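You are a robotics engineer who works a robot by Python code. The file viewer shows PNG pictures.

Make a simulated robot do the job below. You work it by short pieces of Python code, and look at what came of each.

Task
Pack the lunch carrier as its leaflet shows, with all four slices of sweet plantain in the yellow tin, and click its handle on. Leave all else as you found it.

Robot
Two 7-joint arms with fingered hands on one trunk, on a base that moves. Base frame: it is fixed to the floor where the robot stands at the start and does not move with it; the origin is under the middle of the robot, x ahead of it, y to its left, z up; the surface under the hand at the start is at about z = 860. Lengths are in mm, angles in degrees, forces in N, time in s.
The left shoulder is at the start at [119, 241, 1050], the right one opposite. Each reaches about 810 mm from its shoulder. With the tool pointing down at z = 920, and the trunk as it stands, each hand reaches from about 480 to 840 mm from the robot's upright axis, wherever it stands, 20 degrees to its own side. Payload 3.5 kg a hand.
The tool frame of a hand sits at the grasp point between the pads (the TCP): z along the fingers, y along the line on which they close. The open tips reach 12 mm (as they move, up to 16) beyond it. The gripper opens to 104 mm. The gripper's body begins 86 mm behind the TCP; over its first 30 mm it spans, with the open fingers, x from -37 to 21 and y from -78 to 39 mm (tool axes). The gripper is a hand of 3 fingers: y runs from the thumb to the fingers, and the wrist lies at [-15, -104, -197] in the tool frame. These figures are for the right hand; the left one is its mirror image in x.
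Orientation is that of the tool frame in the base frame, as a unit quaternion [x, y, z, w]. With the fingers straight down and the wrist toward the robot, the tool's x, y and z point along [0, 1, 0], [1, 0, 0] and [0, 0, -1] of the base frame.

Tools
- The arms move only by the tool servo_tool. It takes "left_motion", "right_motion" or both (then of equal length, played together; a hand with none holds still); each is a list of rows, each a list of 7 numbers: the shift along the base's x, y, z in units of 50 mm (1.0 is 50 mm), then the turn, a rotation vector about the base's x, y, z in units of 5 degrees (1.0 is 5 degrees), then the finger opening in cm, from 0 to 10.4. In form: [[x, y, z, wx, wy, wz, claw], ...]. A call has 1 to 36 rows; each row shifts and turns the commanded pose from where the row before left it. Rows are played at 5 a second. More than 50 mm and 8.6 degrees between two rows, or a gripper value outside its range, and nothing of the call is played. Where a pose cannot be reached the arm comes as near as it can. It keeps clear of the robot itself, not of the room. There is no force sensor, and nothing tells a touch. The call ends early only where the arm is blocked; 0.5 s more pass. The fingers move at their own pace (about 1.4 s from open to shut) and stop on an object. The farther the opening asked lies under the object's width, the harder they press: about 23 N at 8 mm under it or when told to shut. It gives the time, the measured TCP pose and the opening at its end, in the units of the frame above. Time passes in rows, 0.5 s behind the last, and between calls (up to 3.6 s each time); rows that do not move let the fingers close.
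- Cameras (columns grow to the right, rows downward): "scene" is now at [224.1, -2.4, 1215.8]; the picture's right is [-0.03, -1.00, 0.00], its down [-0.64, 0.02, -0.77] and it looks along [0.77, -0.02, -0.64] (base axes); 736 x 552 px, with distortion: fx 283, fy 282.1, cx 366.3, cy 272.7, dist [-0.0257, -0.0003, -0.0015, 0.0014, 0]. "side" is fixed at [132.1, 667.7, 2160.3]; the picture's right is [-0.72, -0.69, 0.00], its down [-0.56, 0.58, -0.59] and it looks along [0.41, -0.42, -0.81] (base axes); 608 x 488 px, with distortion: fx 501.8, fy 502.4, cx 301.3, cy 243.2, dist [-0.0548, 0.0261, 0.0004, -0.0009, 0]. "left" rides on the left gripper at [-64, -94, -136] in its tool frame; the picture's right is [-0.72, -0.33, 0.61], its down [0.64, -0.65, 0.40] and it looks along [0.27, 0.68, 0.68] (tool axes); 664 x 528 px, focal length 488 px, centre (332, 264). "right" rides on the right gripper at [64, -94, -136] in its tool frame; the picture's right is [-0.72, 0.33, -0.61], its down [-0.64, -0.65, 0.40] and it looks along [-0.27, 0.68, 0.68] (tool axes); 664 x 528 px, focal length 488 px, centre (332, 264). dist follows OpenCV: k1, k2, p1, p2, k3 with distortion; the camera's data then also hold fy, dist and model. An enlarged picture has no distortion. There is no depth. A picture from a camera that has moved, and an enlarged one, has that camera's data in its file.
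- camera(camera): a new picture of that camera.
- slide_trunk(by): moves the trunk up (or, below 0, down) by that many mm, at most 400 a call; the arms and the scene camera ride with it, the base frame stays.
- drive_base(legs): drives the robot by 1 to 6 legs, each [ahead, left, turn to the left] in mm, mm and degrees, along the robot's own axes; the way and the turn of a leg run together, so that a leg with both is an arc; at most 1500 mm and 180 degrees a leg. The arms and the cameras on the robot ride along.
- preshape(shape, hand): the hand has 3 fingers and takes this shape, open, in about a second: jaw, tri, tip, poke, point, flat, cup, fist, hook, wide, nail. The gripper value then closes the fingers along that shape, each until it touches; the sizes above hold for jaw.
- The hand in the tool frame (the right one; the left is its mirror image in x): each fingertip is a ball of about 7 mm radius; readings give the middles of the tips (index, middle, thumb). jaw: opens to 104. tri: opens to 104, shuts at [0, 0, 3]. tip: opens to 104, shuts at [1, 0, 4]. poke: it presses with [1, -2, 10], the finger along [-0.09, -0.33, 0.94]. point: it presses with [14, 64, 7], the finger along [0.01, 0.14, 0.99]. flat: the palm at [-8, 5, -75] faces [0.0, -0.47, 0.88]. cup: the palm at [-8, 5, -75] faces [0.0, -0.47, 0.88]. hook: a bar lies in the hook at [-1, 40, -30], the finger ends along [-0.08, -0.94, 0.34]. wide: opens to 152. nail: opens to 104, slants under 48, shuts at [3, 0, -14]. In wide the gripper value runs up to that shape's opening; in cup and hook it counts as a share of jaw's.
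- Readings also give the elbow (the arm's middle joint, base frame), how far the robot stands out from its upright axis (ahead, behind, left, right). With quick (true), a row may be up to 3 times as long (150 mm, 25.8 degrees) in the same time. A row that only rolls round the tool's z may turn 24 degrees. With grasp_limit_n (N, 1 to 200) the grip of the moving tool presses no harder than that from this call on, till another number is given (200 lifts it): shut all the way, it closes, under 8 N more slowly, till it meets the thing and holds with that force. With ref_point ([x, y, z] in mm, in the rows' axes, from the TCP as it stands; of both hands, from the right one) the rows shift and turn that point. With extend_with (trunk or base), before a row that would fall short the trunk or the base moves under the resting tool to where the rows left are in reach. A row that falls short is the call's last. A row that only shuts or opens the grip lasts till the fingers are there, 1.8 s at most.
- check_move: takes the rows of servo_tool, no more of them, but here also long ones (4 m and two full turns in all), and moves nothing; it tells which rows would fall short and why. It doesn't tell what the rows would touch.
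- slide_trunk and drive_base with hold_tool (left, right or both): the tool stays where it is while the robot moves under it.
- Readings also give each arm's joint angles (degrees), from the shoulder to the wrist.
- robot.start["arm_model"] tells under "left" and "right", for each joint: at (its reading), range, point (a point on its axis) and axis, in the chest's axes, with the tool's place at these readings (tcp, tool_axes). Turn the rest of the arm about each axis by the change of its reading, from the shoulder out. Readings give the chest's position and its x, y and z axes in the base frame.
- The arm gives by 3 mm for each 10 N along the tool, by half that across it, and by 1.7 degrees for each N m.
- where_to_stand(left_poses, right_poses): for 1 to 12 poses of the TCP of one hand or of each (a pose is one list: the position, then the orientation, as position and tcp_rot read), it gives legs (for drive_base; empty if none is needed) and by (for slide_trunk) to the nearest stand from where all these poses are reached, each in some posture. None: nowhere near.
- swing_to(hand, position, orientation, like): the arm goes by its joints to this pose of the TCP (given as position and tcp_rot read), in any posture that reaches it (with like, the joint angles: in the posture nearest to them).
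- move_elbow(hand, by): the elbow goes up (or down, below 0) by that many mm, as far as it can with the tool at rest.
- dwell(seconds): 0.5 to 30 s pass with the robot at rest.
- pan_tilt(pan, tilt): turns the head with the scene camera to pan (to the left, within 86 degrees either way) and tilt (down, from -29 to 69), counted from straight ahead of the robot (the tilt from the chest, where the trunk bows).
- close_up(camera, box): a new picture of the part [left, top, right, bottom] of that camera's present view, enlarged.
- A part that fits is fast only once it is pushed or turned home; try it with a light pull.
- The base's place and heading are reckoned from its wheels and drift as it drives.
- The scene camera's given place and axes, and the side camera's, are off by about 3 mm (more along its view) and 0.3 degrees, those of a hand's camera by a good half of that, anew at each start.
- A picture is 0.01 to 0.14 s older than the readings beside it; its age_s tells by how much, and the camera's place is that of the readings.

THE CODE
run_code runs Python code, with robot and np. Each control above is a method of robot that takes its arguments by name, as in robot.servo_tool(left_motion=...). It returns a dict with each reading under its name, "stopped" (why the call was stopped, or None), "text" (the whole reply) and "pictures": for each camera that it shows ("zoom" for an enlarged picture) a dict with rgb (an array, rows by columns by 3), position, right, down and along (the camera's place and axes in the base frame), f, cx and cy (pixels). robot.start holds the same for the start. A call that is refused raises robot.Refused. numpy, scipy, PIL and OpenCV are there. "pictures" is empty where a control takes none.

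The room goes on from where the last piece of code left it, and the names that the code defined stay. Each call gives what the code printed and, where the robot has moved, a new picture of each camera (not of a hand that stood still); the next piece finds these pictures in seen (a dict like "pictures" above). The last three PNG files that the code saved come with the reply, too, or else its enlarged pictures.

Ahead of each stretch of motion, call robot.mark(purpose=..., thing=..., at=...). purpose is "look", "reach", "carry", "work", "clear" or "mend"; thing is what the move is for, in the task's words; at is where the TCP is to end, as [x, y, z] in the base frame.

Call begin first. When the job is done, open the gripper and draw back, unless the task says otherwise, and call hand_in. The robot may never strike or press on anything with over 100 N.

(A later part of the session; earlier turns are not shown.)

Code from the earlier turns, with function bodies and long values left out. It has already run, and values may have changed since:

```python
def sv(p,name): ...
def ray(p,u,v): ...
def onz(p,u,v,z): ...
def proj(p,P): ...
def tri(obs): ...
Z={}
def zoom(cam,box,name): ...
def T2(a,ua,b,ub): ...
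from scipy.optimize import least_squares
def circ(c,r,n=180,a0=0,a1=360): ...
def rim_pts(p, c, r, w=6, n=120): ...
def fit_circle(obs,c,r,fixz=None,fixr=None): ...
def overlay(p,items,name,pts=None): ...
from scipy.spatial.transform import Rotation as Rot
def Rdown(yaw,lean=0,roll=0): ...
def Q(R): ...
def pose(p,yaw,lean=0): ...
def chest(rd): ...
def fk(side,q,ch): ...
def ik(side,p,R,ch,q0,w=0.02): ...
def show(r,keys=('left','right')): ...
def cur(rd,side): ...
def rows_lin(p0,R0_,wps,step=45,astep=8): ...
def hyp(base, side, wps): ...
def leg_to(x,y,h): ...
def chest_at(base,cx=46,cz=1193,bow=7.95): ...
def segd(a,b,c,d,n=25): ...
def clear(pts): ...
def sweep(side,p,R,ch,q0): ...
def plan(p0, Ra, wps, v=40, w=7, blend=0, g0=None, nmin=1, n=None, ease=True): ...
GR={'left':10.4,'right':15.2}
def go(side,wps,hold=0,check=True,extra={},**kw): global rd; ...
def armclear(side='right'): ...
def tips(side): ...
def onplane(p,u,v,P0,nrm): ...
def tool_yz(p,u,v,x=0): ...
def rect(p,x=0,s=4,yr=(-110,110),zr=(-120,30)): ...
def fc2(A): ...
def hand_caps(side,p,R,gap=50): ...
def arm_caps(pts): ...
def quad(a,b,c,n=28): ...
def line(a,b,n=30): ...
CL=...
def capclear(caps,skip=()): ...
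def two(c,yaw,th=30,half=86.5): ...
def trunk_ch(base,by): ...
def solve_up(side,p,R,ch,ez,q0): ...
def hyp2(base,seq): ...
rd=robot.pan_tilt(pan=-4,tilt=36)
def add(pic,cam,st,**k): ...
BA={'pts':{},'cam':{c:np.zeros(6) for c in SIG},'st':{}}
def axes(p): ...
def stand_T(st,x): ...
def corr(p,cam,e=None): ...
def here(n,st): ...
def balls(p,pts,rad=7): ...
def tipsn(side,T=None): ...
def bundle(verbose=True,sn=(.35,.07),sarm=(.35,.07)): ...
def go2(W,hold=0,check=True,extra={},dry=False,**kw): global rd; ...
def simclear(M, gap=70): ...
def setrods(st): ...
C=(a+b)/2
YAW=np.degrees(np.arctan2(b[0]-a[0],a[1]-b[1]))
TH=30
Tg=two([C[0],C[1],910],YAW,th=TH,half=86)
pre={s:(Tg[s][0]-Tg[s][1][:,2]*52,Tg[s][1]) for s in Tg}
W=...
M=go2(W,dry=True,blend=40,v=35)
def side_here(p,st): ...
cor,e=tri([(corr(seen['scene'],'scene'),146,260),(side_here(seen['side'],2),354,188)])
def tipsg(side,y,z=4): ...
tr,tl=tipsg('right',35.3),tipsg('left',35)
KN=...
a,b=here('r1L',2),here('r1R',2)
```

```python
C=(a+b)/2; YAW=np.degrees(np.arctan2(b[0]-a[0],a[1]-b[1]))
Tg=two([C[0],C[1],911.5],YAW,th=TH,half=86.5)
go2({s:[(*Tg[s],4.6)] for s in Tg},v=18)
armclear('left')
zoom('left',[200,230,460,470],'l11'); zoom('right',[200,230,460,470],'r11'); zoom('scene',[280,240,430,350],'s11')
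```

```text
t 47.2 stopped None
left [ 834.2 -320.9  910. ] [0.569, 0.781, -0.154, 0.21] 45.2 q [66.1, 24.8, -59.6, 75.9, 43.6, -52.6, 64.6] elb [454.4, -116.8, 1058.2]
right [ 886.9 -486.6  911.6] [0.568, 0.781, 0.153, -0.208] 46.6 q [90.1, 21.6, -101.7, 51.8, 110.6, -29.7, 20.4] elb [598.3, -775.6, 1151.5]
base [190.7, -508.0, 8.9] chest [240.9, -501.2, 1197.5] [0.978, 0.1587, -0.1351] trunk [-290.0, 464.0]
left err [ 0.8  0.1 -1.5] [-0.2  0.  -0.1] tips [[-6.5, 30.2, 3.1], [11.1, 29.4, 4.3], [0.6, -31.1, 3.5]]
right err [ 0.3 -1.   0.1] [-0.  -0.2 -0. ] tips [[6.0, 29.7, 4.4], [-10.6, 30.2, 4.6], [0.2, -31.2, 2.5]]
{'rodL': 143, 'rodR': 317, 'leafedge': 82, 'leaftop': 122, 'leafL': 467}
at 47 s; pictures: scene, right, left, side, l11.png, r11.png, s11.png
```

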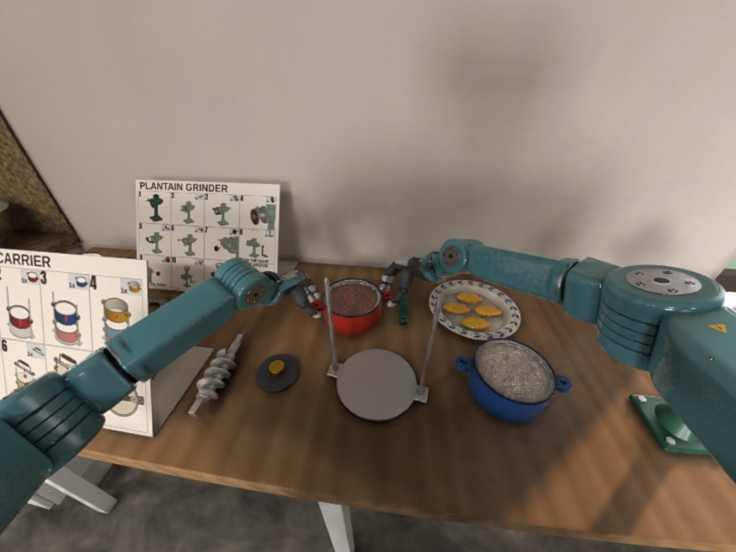

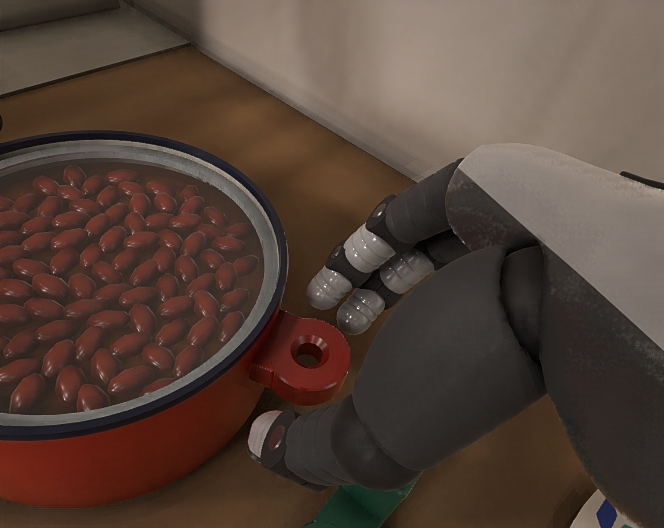

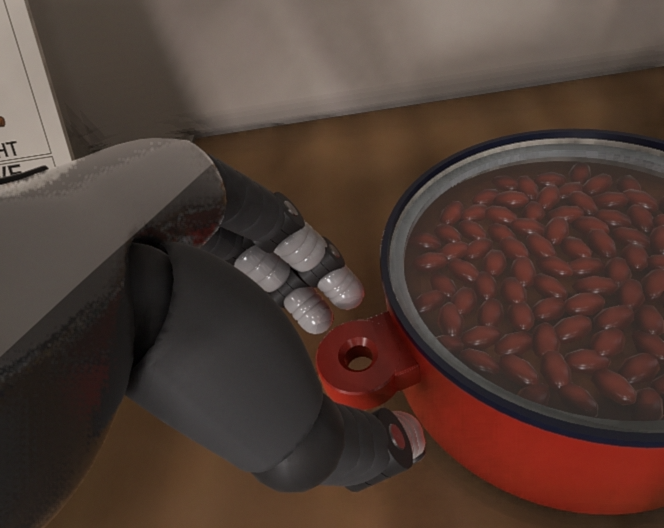

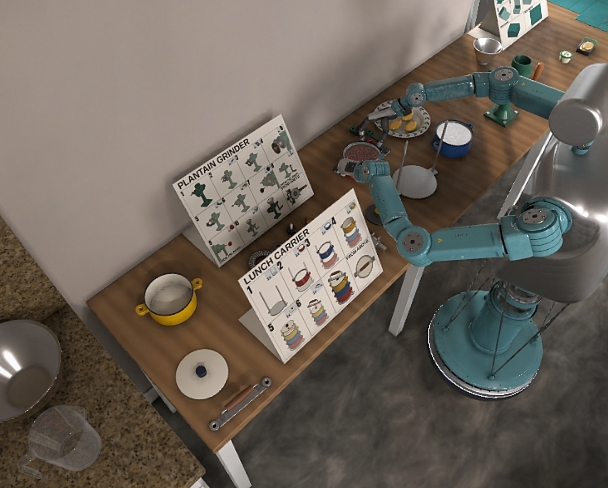

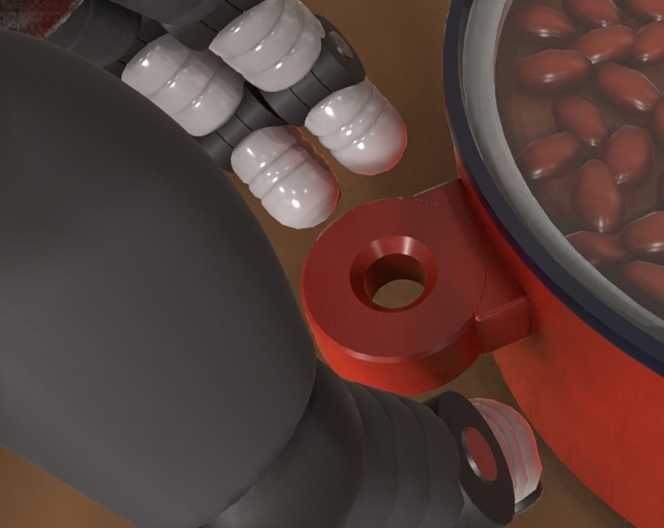

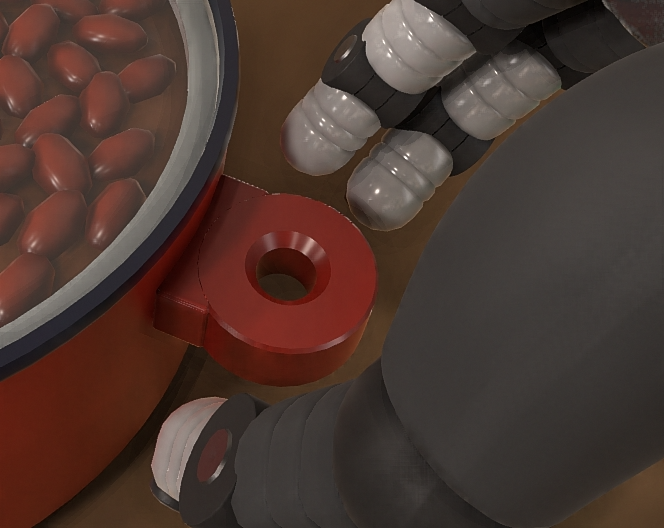

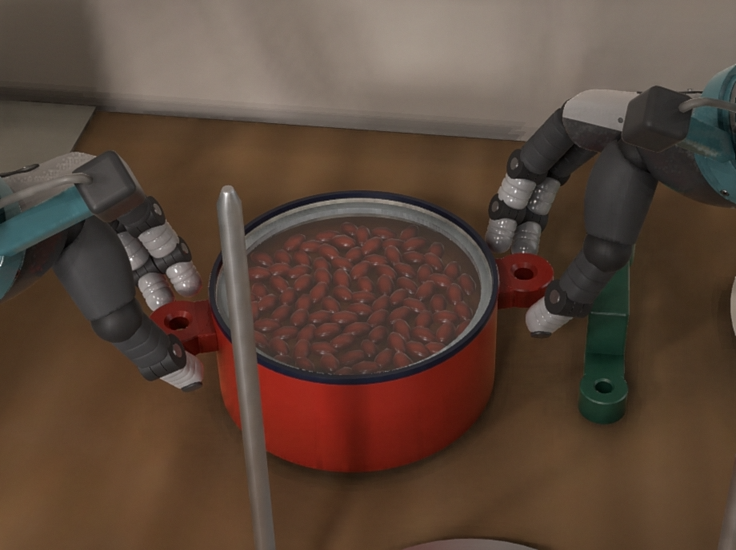

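```python
rd=robot.servo_tool(left_motion=[[-0.01,0,0.025,0,0,0,3.4],[0,0,0,0,0,0,1.9],[0,0,0,0,0,0,1.9]],right_motion=[[0,0.01,0,0,0,0,3.4],[0,0,0,0,0,0,1.9],[0,0,0,0,0,0,1.9]],grasp_limit_n=200)
GR.update(left=1.9,right=1.9); show(rd); print(rd['left_fingertips'],rd['right_fingertips'])
zoom('left',[200,230,460,470],'l12'); zoom('right',[200,230,460,470],'r12'); zoom('scene',[280,240,430,350],'s12')
```

```text
t 48.6 stopped None
left [ 832.4 -320.7  910.6] [0.569, 0.781, -0.154, 0.21] 23.4 q [66.0, 25.0, -59.6, 76.4, 43.5, -52.8, 64.8] elb [453.7, -117.2, 1058.8]
right [ 886.3 -486.1  911.4] [0.569, 0.781, 0.152, -0.207] 23.0 q [90.2, 21.8, -102.0, 52.4, 110.3, -29.4, 21.0] elb [597.6, -777.4, 1149.8]
base [190.7, -508.0, 8.9] chest [241.1, -501.2, 1197.5] [0.978, 0.1587, -0.1352] trunk [-290.0, 464.0]
[[-6.2, 18.9, 4.7], [10.9, 18.4, 3.0], [-0.8, -18.4, 2.0]] [[5.4, 18.5, 4.1], [-11.4, 17.9, 3.3], [-0.2, -18.3, 2.2]]
at 49 s; pictures: scene, right, left, side, l12.png, r12.png, s12.png
```

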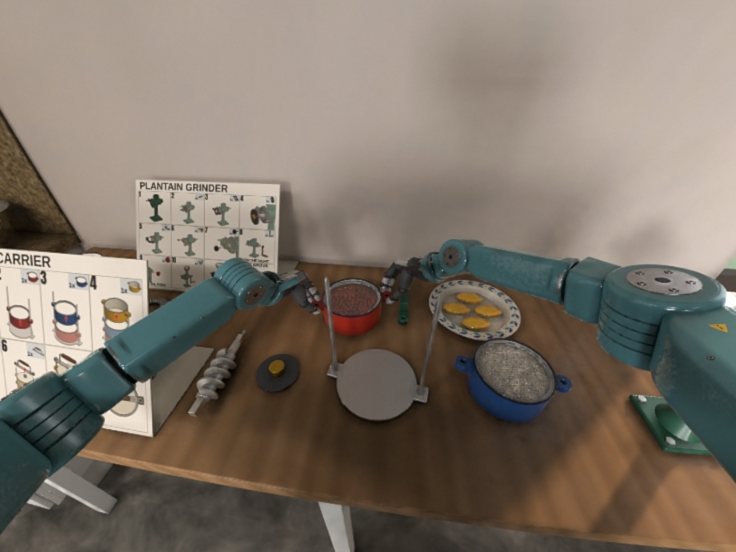

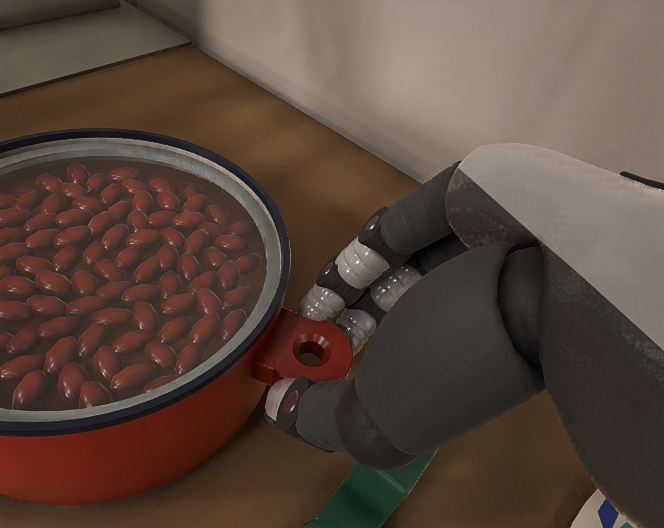

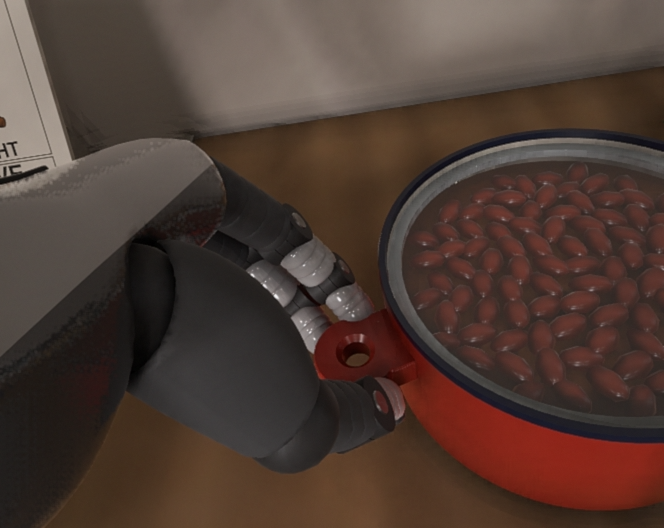

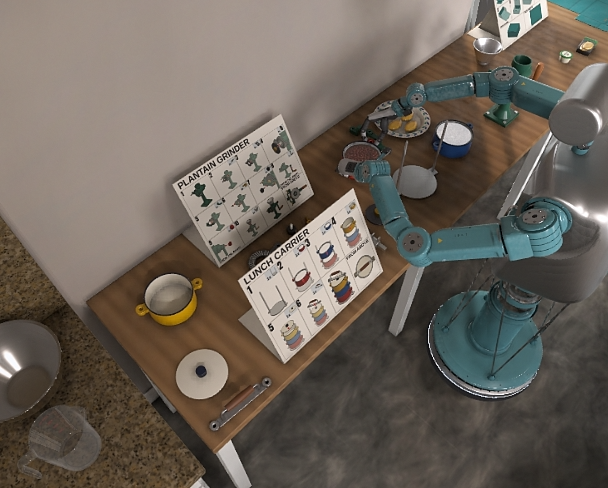

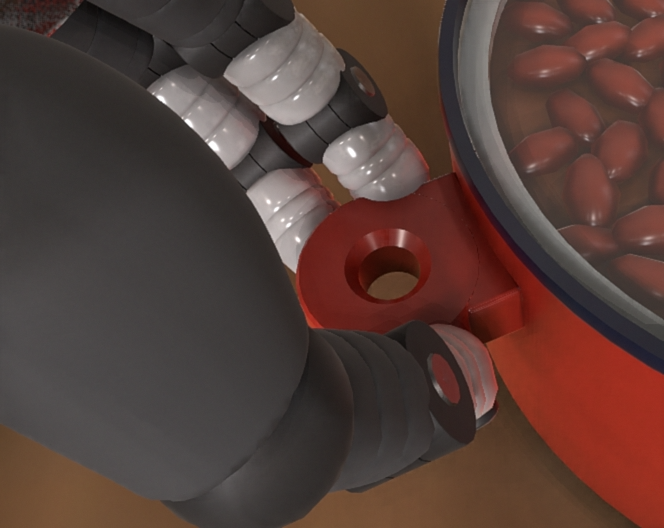

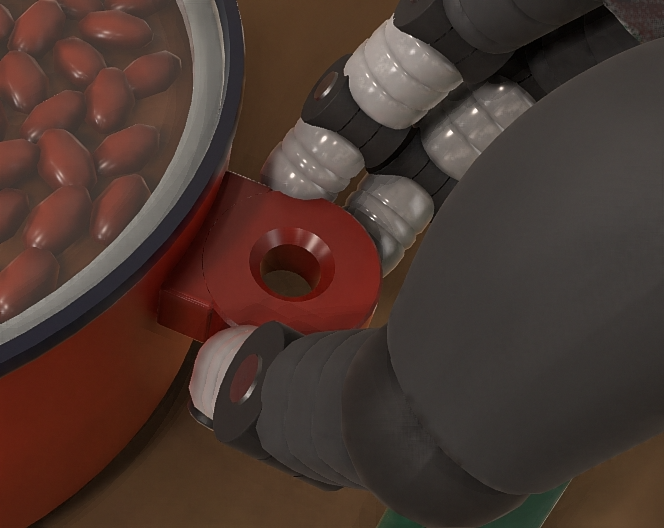

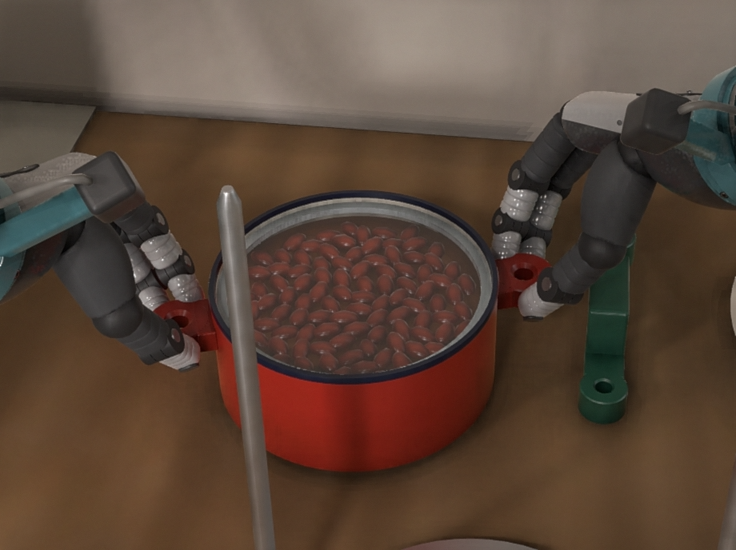

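```python
def mid():
    l,r=cur(rd,'left')[0],cur(rd,'right')[0]; return (l+r)/2,np.degrees(np.arctan2(r[0]-l[0],l[1]-r[1]))
def Rz(a): return Rot.from_euler('z',a,degrees=True).as_matrix()
def carry(wps,grip,dry=False,hold=0,c0=None,extra={},**kw):
    # wps: (centre, rotation from now as matrix or yaw change); both hands move as one body
    global rd
    c=mid()[0] if c0 is None else np.array(c0,float)
    rows=plan(c,np.eye(3),[(p,Rz(r) if np.isscalar(r) else r,grip) for p,r in wps],**kw)
    M={}
    for s in('left','right'):
        off=cur(rd,s)[0]-c; out=[]
        for r in rows:
            o2=Rot.from_rotvec(np.array(r[3:6])*5,degrees=True).apply(off)
            out.append([float(x) for x in (*(np.array(r[:3])+(o2-off)/50),*r[3:])]); off=o2
        M[s+'_motion']=out+[[0,0,0,0,0,0,grip]]*hold
    if dry: return M
    t=robot.check_move(**M)['text']
    if not t.startswith('every row is in reach'): print('NOT MOVED:',t); return None
    rd=robot.servo_tool(**M,**extra); GR.update(left=grip,right=grip); show(rd)
    print('rows',len(rows),'mid',mid(),'span',np.linalg.norm(cur(rd,'left')[0]-cur(rd,'right')[0]).round(1)); return rd
robot.mark(purpose='carry',thing='red tin',at=[660,-560,917])
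c,y=mid(); print(c,y)
carry([(c+[0,0,40],0)],1.4,v=14)
zoom('left',[200,230,460,470],'l13'); zoom('right',[200,230,460,470],'r13'); zoom('scene',[280,220,430,350],'s13')
```

```text
[ 859.3 -403.4  911. ] 18.049580367317912
t 50.1 stopped None
left [ 834.5 -319.3  953.4] [0.569, 0.781, -0.154, 0.21] 23.5 q [69.3, 25.6, -57.9, 78.9, 45.7, -57.9, 64.7] elb [460.7, -115.9, 1070.2]
right [ 886.3 -486.6  951.8] [0.568, 0.782, 0.151, -0.208] 20.0 q [94.9, 23.7, -102.2, 56.5, 108.2, -32.4, 25.9] elb [598.2, -782.9, 1174.6]
base [190.7, -508.0, 8.9] chest [242.2, -501.5, 1196.4] [0.9779, 0.1587, -0.136] trunk [-290.0, 464.0]
rows 5 mid (array([ 860.4, -403. ,  952.6]), np.float64(17.203749927279965)) span 175.1
at 50 s; pictures: scene, right, left, side, l13.png, r13.png, s13.png
```

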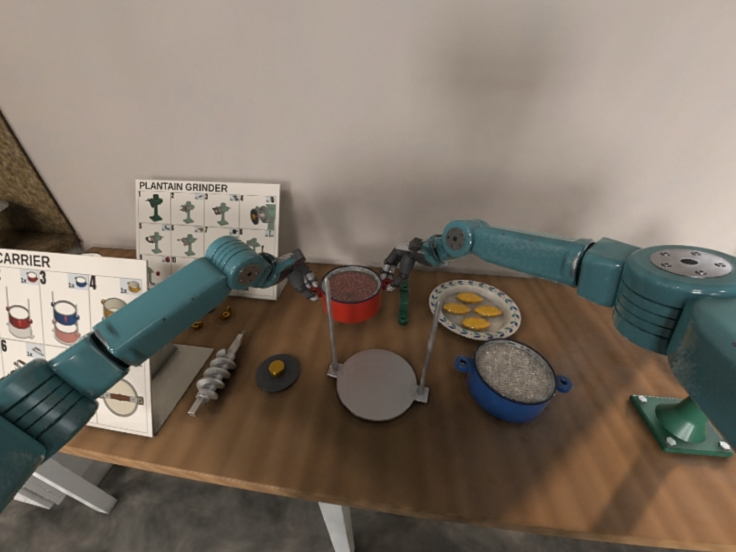

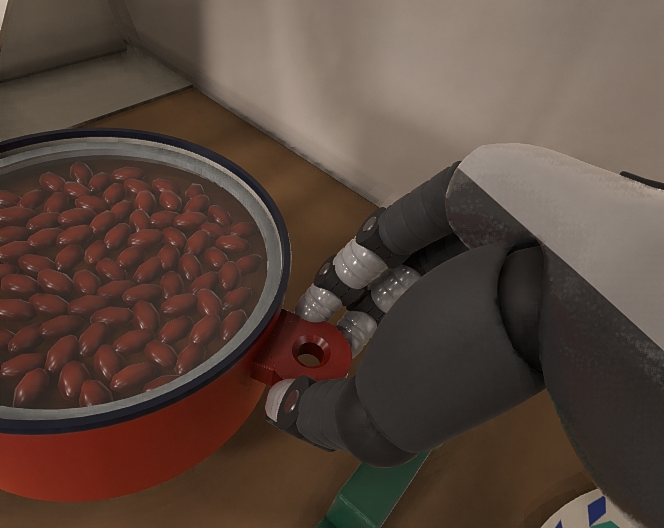

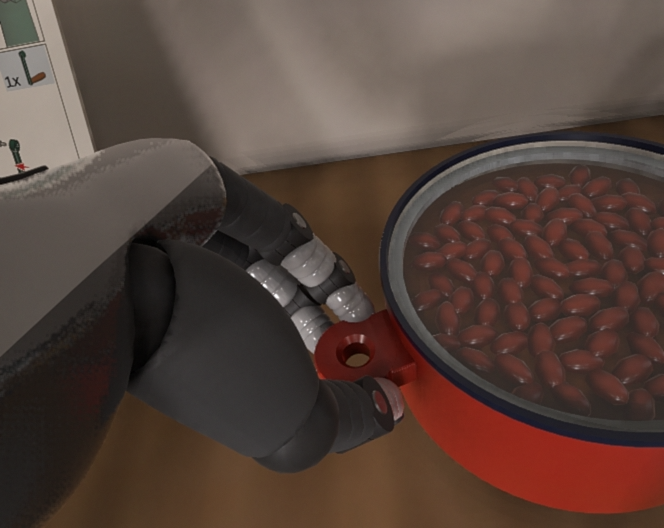

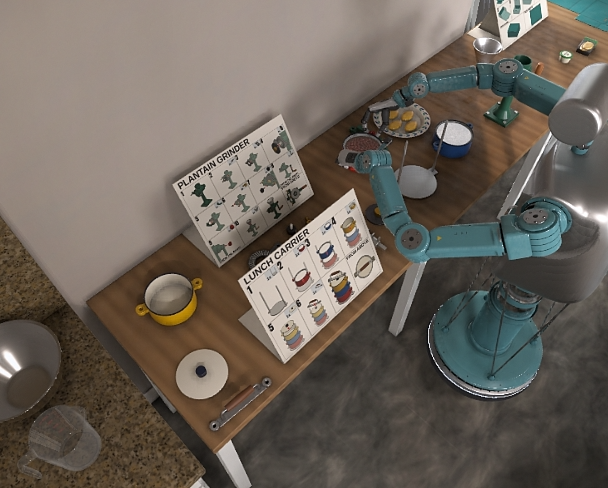

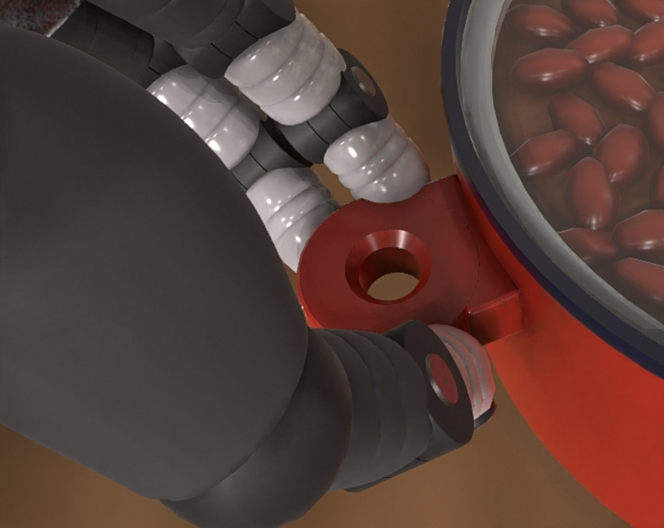

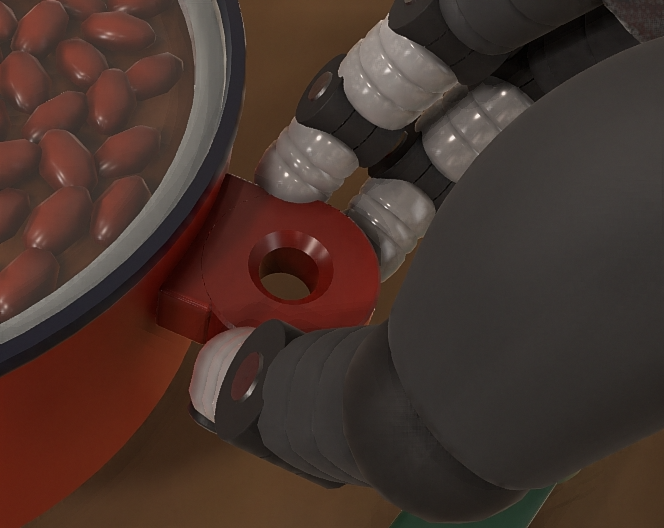

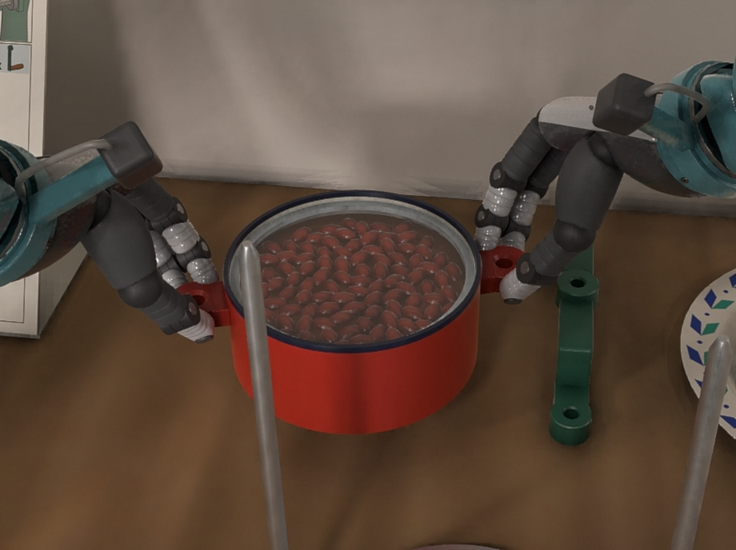

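```python
rl,rr=here('rLt',2),here('rRt',2); FC=(rl+rr)/2; FY=np.degrees(np.arctan2(rr[0]-rl[0],rl[1]-rr[1])); print(FC,FY)
c,y=mid(); dy=FY-17.5
wp=[([850,-408,1090],dy*0.1),([800,-435,1172],dy*0.55),([700,-473,1176],dy),([FC[0],FC[1],1165],dy),([FC[0],FC[1],1130],dy)]
M=carry(wp,1.4,dry=True,v=24,w=3.5,blend=25); print(len(M['left_motion'])); simclear(M,30)
# lowest pass of the tin over the rod tips
cc=c.copy()
for l,r in zip(M['left_motion'],M['right_motion']):
    cc=cc+(np.array(l[:3])+np.array(r[:3]))*25
    print(cc.round(), round(min(np.hypot(*(cc-rl)[:2]),np.hypot(*(cc-rr)[:2]))-71-4.5), round(cc[2]-51.5-1100), end=' | ')
print(robot.check_move(**M)['text'])
```

```text
[ 678.  -475.5 1100.1] -12.190985371344734
19
left {'rodL': 19, 'rodR': 158, 'leaf1': 40, 'leaf2': 109, 'grinder': 557, 'wall': 201} q [ 81.  30. -48. 103.  74. -80.  52.] elbow [ 464.  -87. 1135.]
right {'rodL': 144, 'rodR': 18, 'leaf1': 412, 'leaf2': 275, 'grinder': 164, 'wall': 136} q [ 143.   50. -115.  137.   71.  -64.  124.] elbow [ 492. -922. 1336.]
[ 860. -403.  963.] 88 -189 | [ 858. -404.  983.] 87 -169 | [ 856. -405. 1006.] 85 -146 | [ 855. -406. 1029.] 84 -123 | [ 853. -407. 1052.] 82 -100 | [ 851. -408. 1074.] 80 -77 | [ 845. -411. 1096.] 74 -56 | [ 835. -416. 1115.] 65 -36 | [ 823. -423. 1134.] 55 -17 | [ 811. -429. 1153.] 46 2 | [ 797. -436. 1167.] 35 16 | [ 778. -443. 1173.] 21 21 | [ 756. -452. 1174.] 10 22 | [ 735. -460. 1175.] 3 23 | [ 713. -468. 1175.] 3 23 | [ 693. -473. 1170.] 6 19 | [ 681. -475. 1156.] 10 4 | [ 678. -476. 1139.] 11 -12 | [ 678. -476. 1130.] 11 -22 | every row is in reach
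left fingertips at the last pose, as now bent (base frame): [[713.0, -401.0, 1129.0], [716.0, -386.0, 1122.0], [679.0, -387.0, 1128.0]]
right fingertips at the last pose, as now bent (base frame): [[679.0, -556.0, 1130.0], [674.0, -571.0, 1121.0], [641.0, -555.0, 1127.0]]
at 50 s; pictures: scene, side
```

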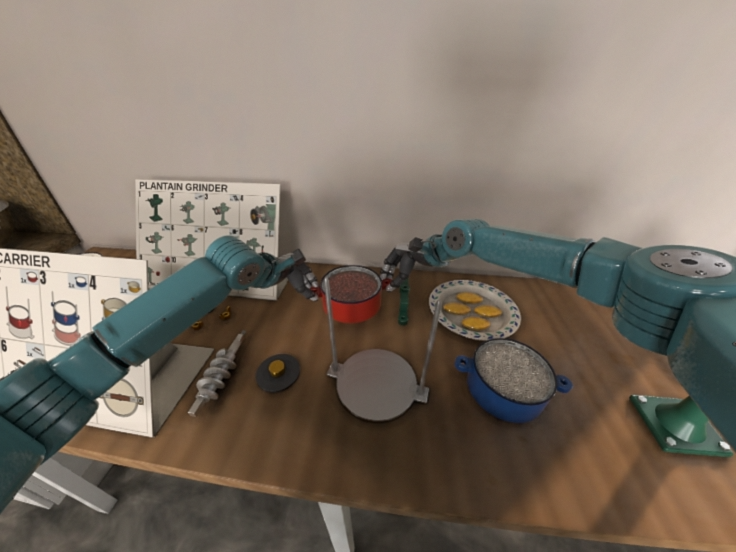

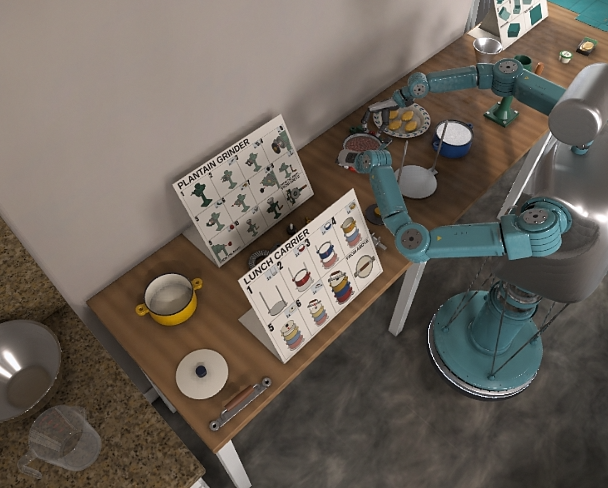

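```python
carry(wp,1.4,v=22,w=3.2,blend=25)
zoom('left',[230,250,480,528],'l14'); zoom('right',[185,250,435,528],'r14'); zoom('scene',[270,180,490,370],'s14')
```

```text
t 54.6 stopped None
left [ 695.9 -390.  1131.8] [0.749, 0.609, -0.202, 0.162] 23.5 q [81.3, 30.1, -47.9, 102.9, 74.4, -79.8, 52.3] elb [465.4, -87.1, 1137.2]
right [ 661.5 -560.  1127. ] [0.75, 0.608, 0.2, -0.166] 20.0 q [143.2, 49.7, -116.7, 136.5, 70.0, -62.8, 125.3] elb [491.2, -922.7, 1340.7]
base [190.7, -508.0, 8.9] chest [241.4, -501.1, 1197.4] [0.9781, 0.1587, -0.1347] trunk [-290.0, 464.0]
rows 20 mid (array([ 678.7, -475. , 1129.4]), np.float64(-11.439502084700377)) span 173.5
at 55 s; pictures: scene, right, left, side, l14.png, r14.png, s14.png
```

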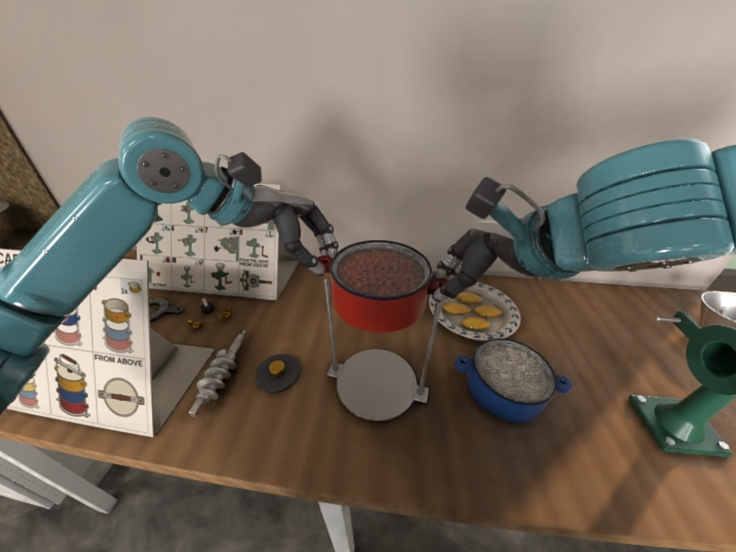

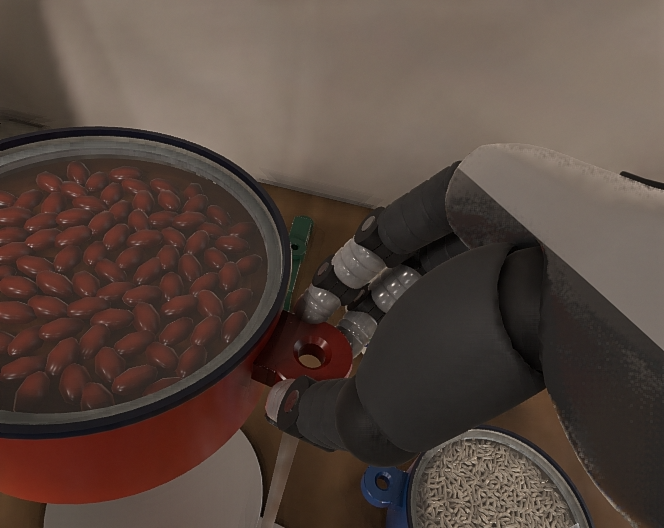

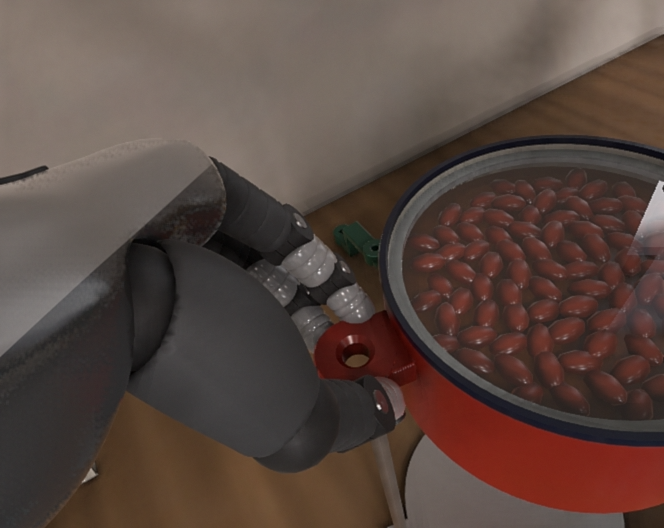

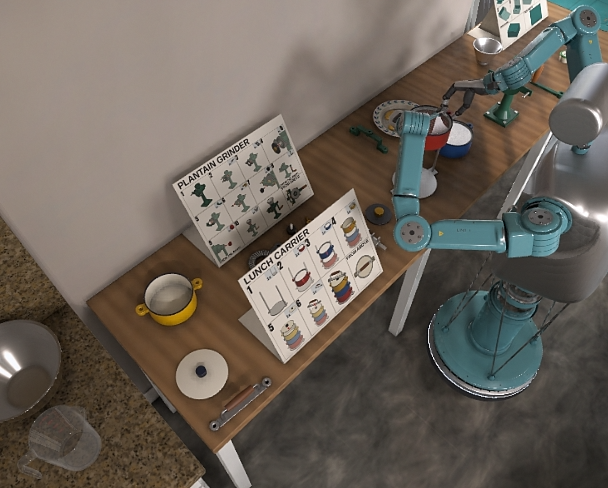

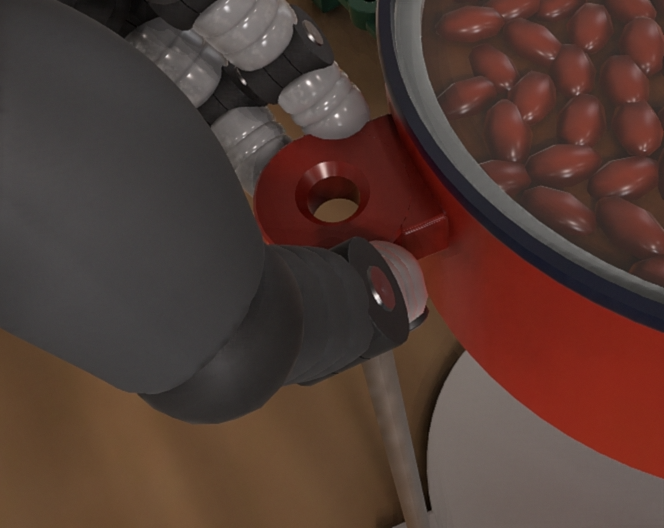

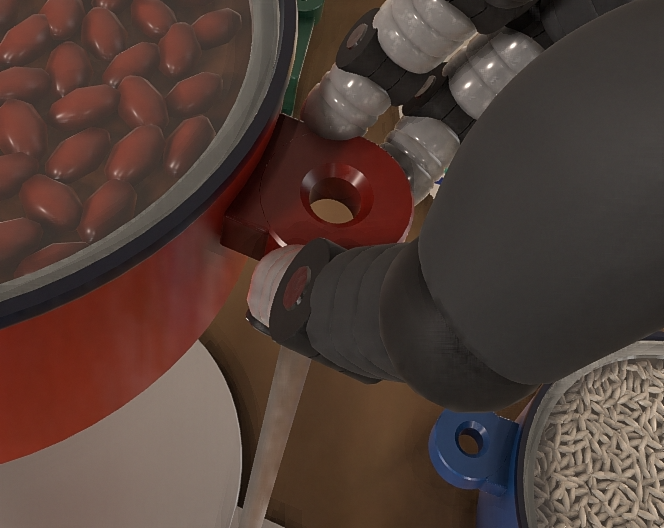

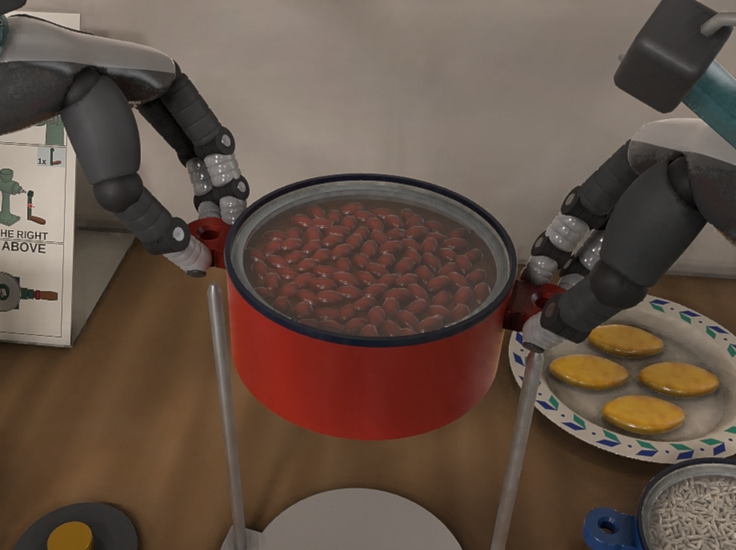

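```python
cl,cr,cs=corr(Z['l14'],'left'),corr(Z['r14'],'right'),corr(Z['s14'],'scene')
hl=tri([(cl,332,192),(cs,210,233)]); hr=tri([(cr,336,193),(cs,544,299)]); print(hl,hr,np.linalg.norm(hl[0]-hr[0]))
print('by height',onz(cl,332,192,cur(rd,'left')[0][2]+4),onz(cr,336,193,cur(rd,'right')[0][2]+3.3))
print('rod tips',rl,rr,'scene now',onz(cs,213,287,1100.1),onz(cs,535,354,1100.1))
def rodline(p,P,z0=865): return line([P[0],P[1],z0],P,40)
overlay(cl,[rodline(cl,rl)],'a.png'); overlay(cr,[rodline(cr,rr),[here('bL',2)]],'b.png')
xx=np.array([678,-475,1144,68.5])
for w in (8,4): pts=rim_pts(cs,xx[:3],xx[3],w=w); xx,e=fit_circle([(cs,pts)],xx[:3],xx[3],fixr=68.3)
print(xx,e,len(pts))
def fit_rim3(obs,c,r=68.3):
    def f(x):
        n=np.array([x[3],x[4],1]);n/=np.linalg.norm(n); return np.array([np.linalg.norm(onplane(p,u,v,x[:3],n)-x[:3])-x[5] for p,pts in obs for u,v in pts])
    s=least_squares(f,[*c,0,0,r],loss='soft_l1',f_scale=.5); return s.x[:3],np.degrees(s.x[3:5]),s.x[5],np.median(abs(s.fun))
fl,fr=corr(seen['left'],'left'),corr(seen['right'],'right')
obs=[(p,rim_pts(p,xx[:3],xx[3],w=7)) for p in (cs,fl,fr)]; print([len(o[1]) for o in obs],fit_rim3([o for o in obs if len(o[1])],xx[:3]))
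```

```text
(array([ 697.3, -392.1, 1132.4]), [0.1, 0.1]) (array([ 663. , -559.5, 1127.8]), [0.5, 0.5]) 170.97555502726794
by height [ 695.2 -391.3 1135.8] [ 661.2 -559.9 1130.3]
rod tips [ 696.2 -391.4 1100.2] [ 659.8 -559.6 1100.1] scene now [ 693.5 -391.6 1100.1] [ 655.6 -558.1 1100.1]
[ 675.9 -475.2 1143.2   68.3] 0.9287624744852039 108
[109, 72, 59] (array([ 679.2, -475.8, 1141. ]), array([-0.6, -1.3]), np.float64(68.47160891512132), np.float64(0.254413287446269))
at 55 s; pictures: a.png, b.png
```

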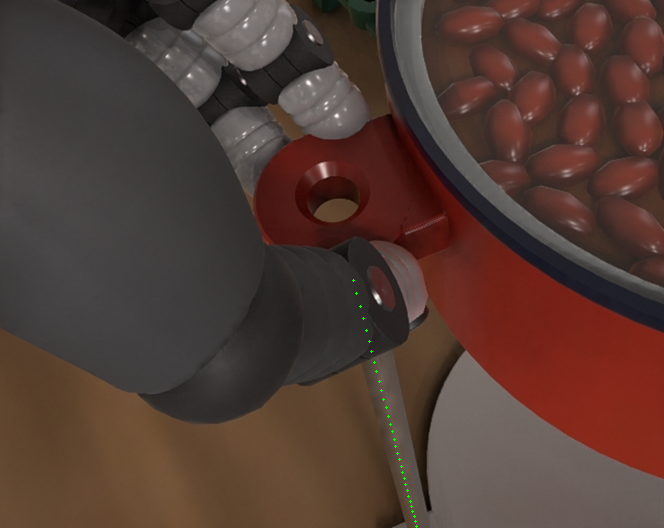

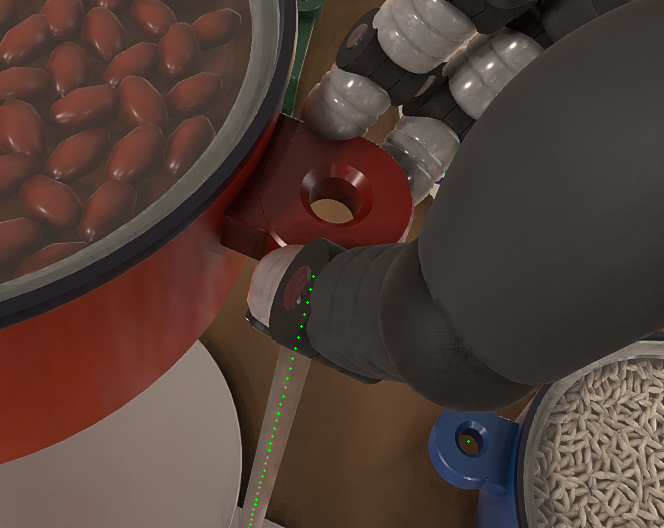

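```python
robot.mark(purpose='work',thing='red tin',at=[660,-560,917])
pl,pr_=cur(rd,'left')[0],cur(rd,'right')[0]
go2({'left':[([pl[0]+1.0,pl[1]-0.8,1116],None,1.4),([pl[0]+1.0,pl[1]-0.8,1102.5],None,1.4)],'right':[([pr_[0]-1.2,pr_[1]-0.2,1116.5],None,1.4),([pr_[0]-1.2,pr_[1]-0.2,1103],None,1.4)]},v=8)
zoom('left',[290,290,430,430],'l15'); zoom('right',[240,290,380,430],'r15'); zoom('scene',[290,220,470,360],'s15')
```

```text
t 56.1 stopped None
left [ 696.2 -390.8 1100.3] [0.75, 0.608, -0.203, 0.162] 23.5 q [77.2, 31.1, -48.8, 104.3, 72.2, -76.9, 51.3] elb [455.1, -82.4, 1118.4]
right [ 658.2 -560.8 1104.8] [0.75, 0.609, 0.2, -0.166] 20.5 q [140.0, 49.7, -117.9, 138.5, 64.5, -62.9, 128.6] elb [498.4, -920.2, 1328.7]
base [190.6, -508.0, 8.9] chest [241.5, -501.1, 1197.4] [0.9781, 0.1588, -0.1348] trunk [-290.0, 464.0]
left err [-0.7  0.  -2.2] [-0.1  0.  -0.2] tips [[-7.4, 18.4, 3.4], [11.8, 17.9, 1.7], [0.0, -17.1, 1.8]]
right err [-2.1 -0.6  1.8] [-0.  -0.   0.1] tips [[7.3, 18.1, 3.5], [-10.4, 16.9, 3.4], [0.5, -17.8, 2.8]]
at 56 s; pictures: scene, right, left, side, l15.png, r15.png, s15.png
```

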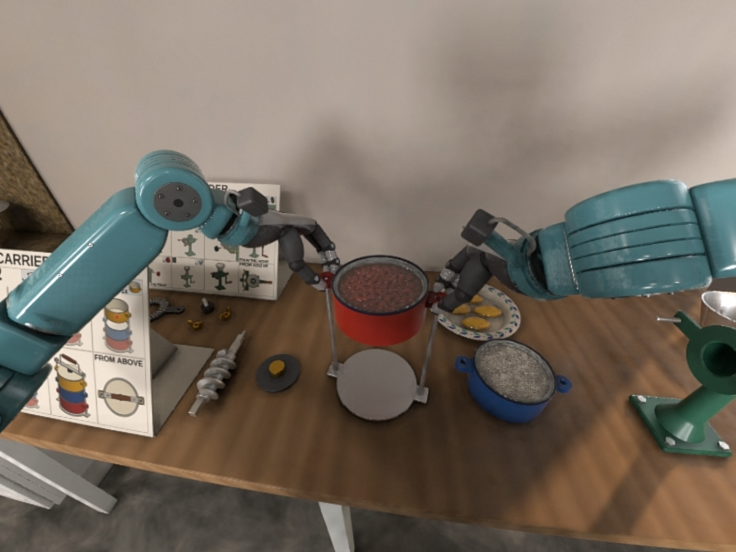

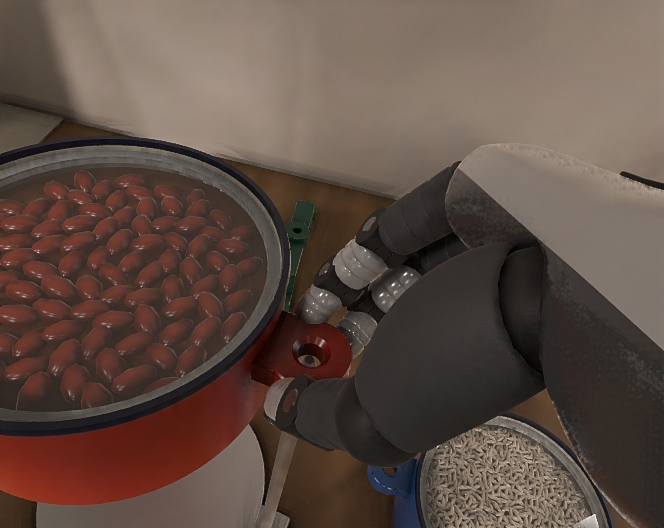

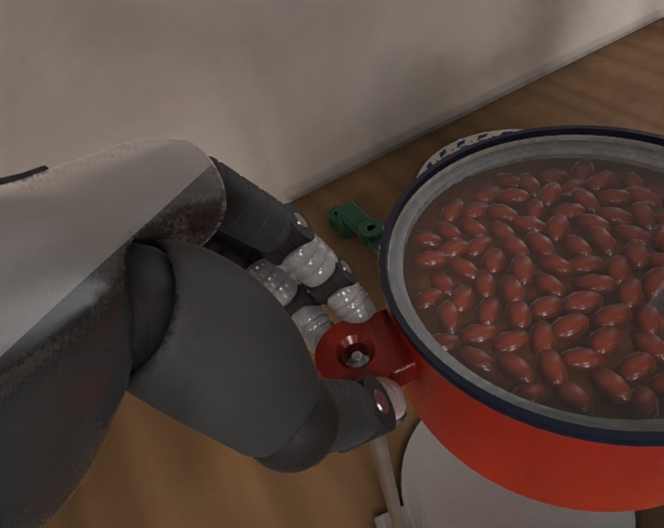

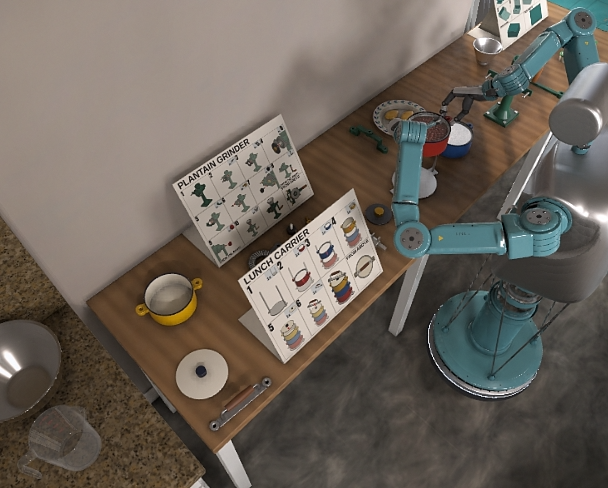

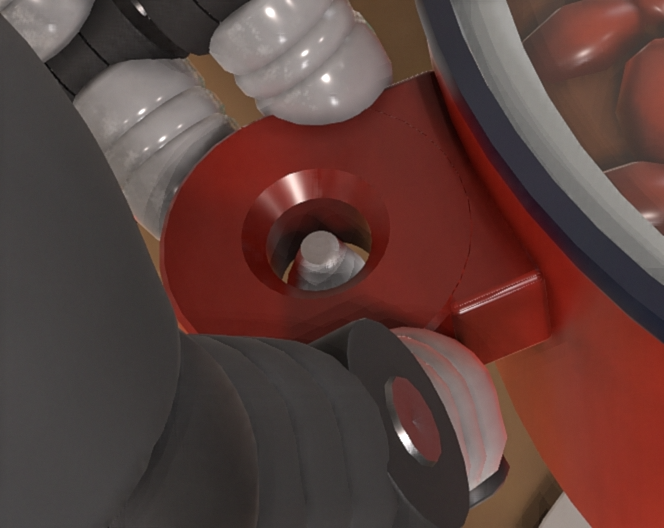

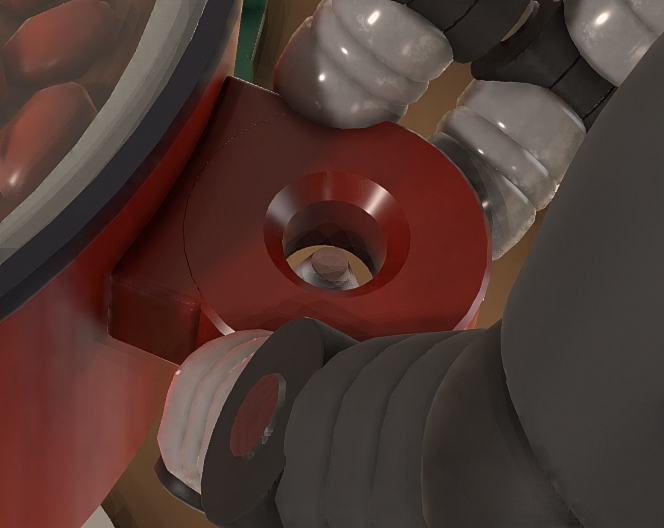

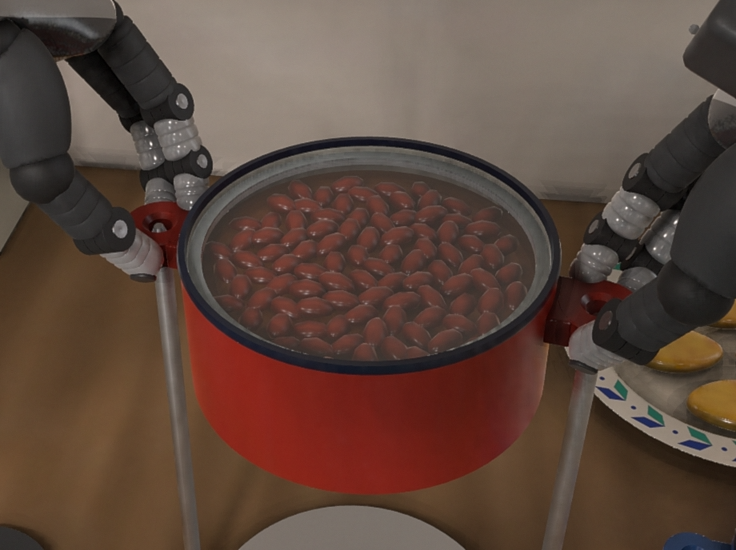

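```python
pl,pr_=cur(rd,'left')[0],cur(rd,'right')[0]
Mf=go2({'left':[(pl+[0,0,-183],None,1.4)],'right':[(pr_+[0.5,0,-186],None,1.4)]},v=15,dry=True); print(robot.check_move(**Mf)['text']); simclear(Mf,30)
go2({'left':[(pl+[0,0,-58.5],None,1.4)],'right':[(pr_+[0.6,0.2,-61.5],None,1.4)]},v=12)
zoom('scene',[240,200,520,430],'s16')
```

```text
every row is in reach
left fingertips at the last pose, as now bent (base frame): [[713.0, -403.0, 918.0], [717.0, -387.0, 911.0], [679.0, -388.0, 916.0]]
right fingertips at the last pose, as now bent (base frame): [[678.0, -556.0, 919.0], [673.0, -571.0, 910.0], [641.0, -554.0, 917.0]]
left {'rodL': 8, 'rodR': 154, 'leaf1': 67, 'leaf2': 228, 'grinder': 544, 'wall': 329} q [ 57.  33. -56. 102.  59. -57.  43.] elbow [ 407.  -83. 1033.]
right {'rodL': 154, 'rodR': 8, 'leaf1': 427, 'leaf2': 418, 'grinder': 112, 'wall': 371} q [ 108.   45. -129.  135.   20.  -64.  148.] elbow [ 557. -893. 1218.]
t 57.8 stopped None
left [ 696.6 -391.9 1042.3] [0.75, 0.608, -0.203, 0.161] 23.0 q [69.6, 32.6, -51.1, 105.6, 67.2, -70.9, 49.3] elb [440.6, -80.9, 1088.8]
right [ 659.  -560.5 1044.4] [0.75, 0.609, 0.201, -0.165] 20.5 q [130.5, 48.5, -123.1, 140.5, 48.2, -62.7, 137.2] elb [521.6, -910.8, 1303.1]
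base [190.7, -508.0, 8.9] chest [240.6, -501.3, 1200.1] [0.9784, 0.1588, -0.1327] trunk [-290.0, 464.0]
left err [ 0.4 -1.1  0.5] [ 0.1  0.1 -0. ] tips [[-7.4, 18.4, 3.4], [11.8, 17.9, 1.7], [-0.7, -17.4, 3.2]]
right err [0.2 0.1 1.1] [-0.  -0.2 -0. ] tips [[7.3, 18.1, 3.5], [-10.4, 16.9, 3.4], [0.5, -17.8, 2.8]]
at 58 s; pictures: scene, right, left, side, s16.png
```

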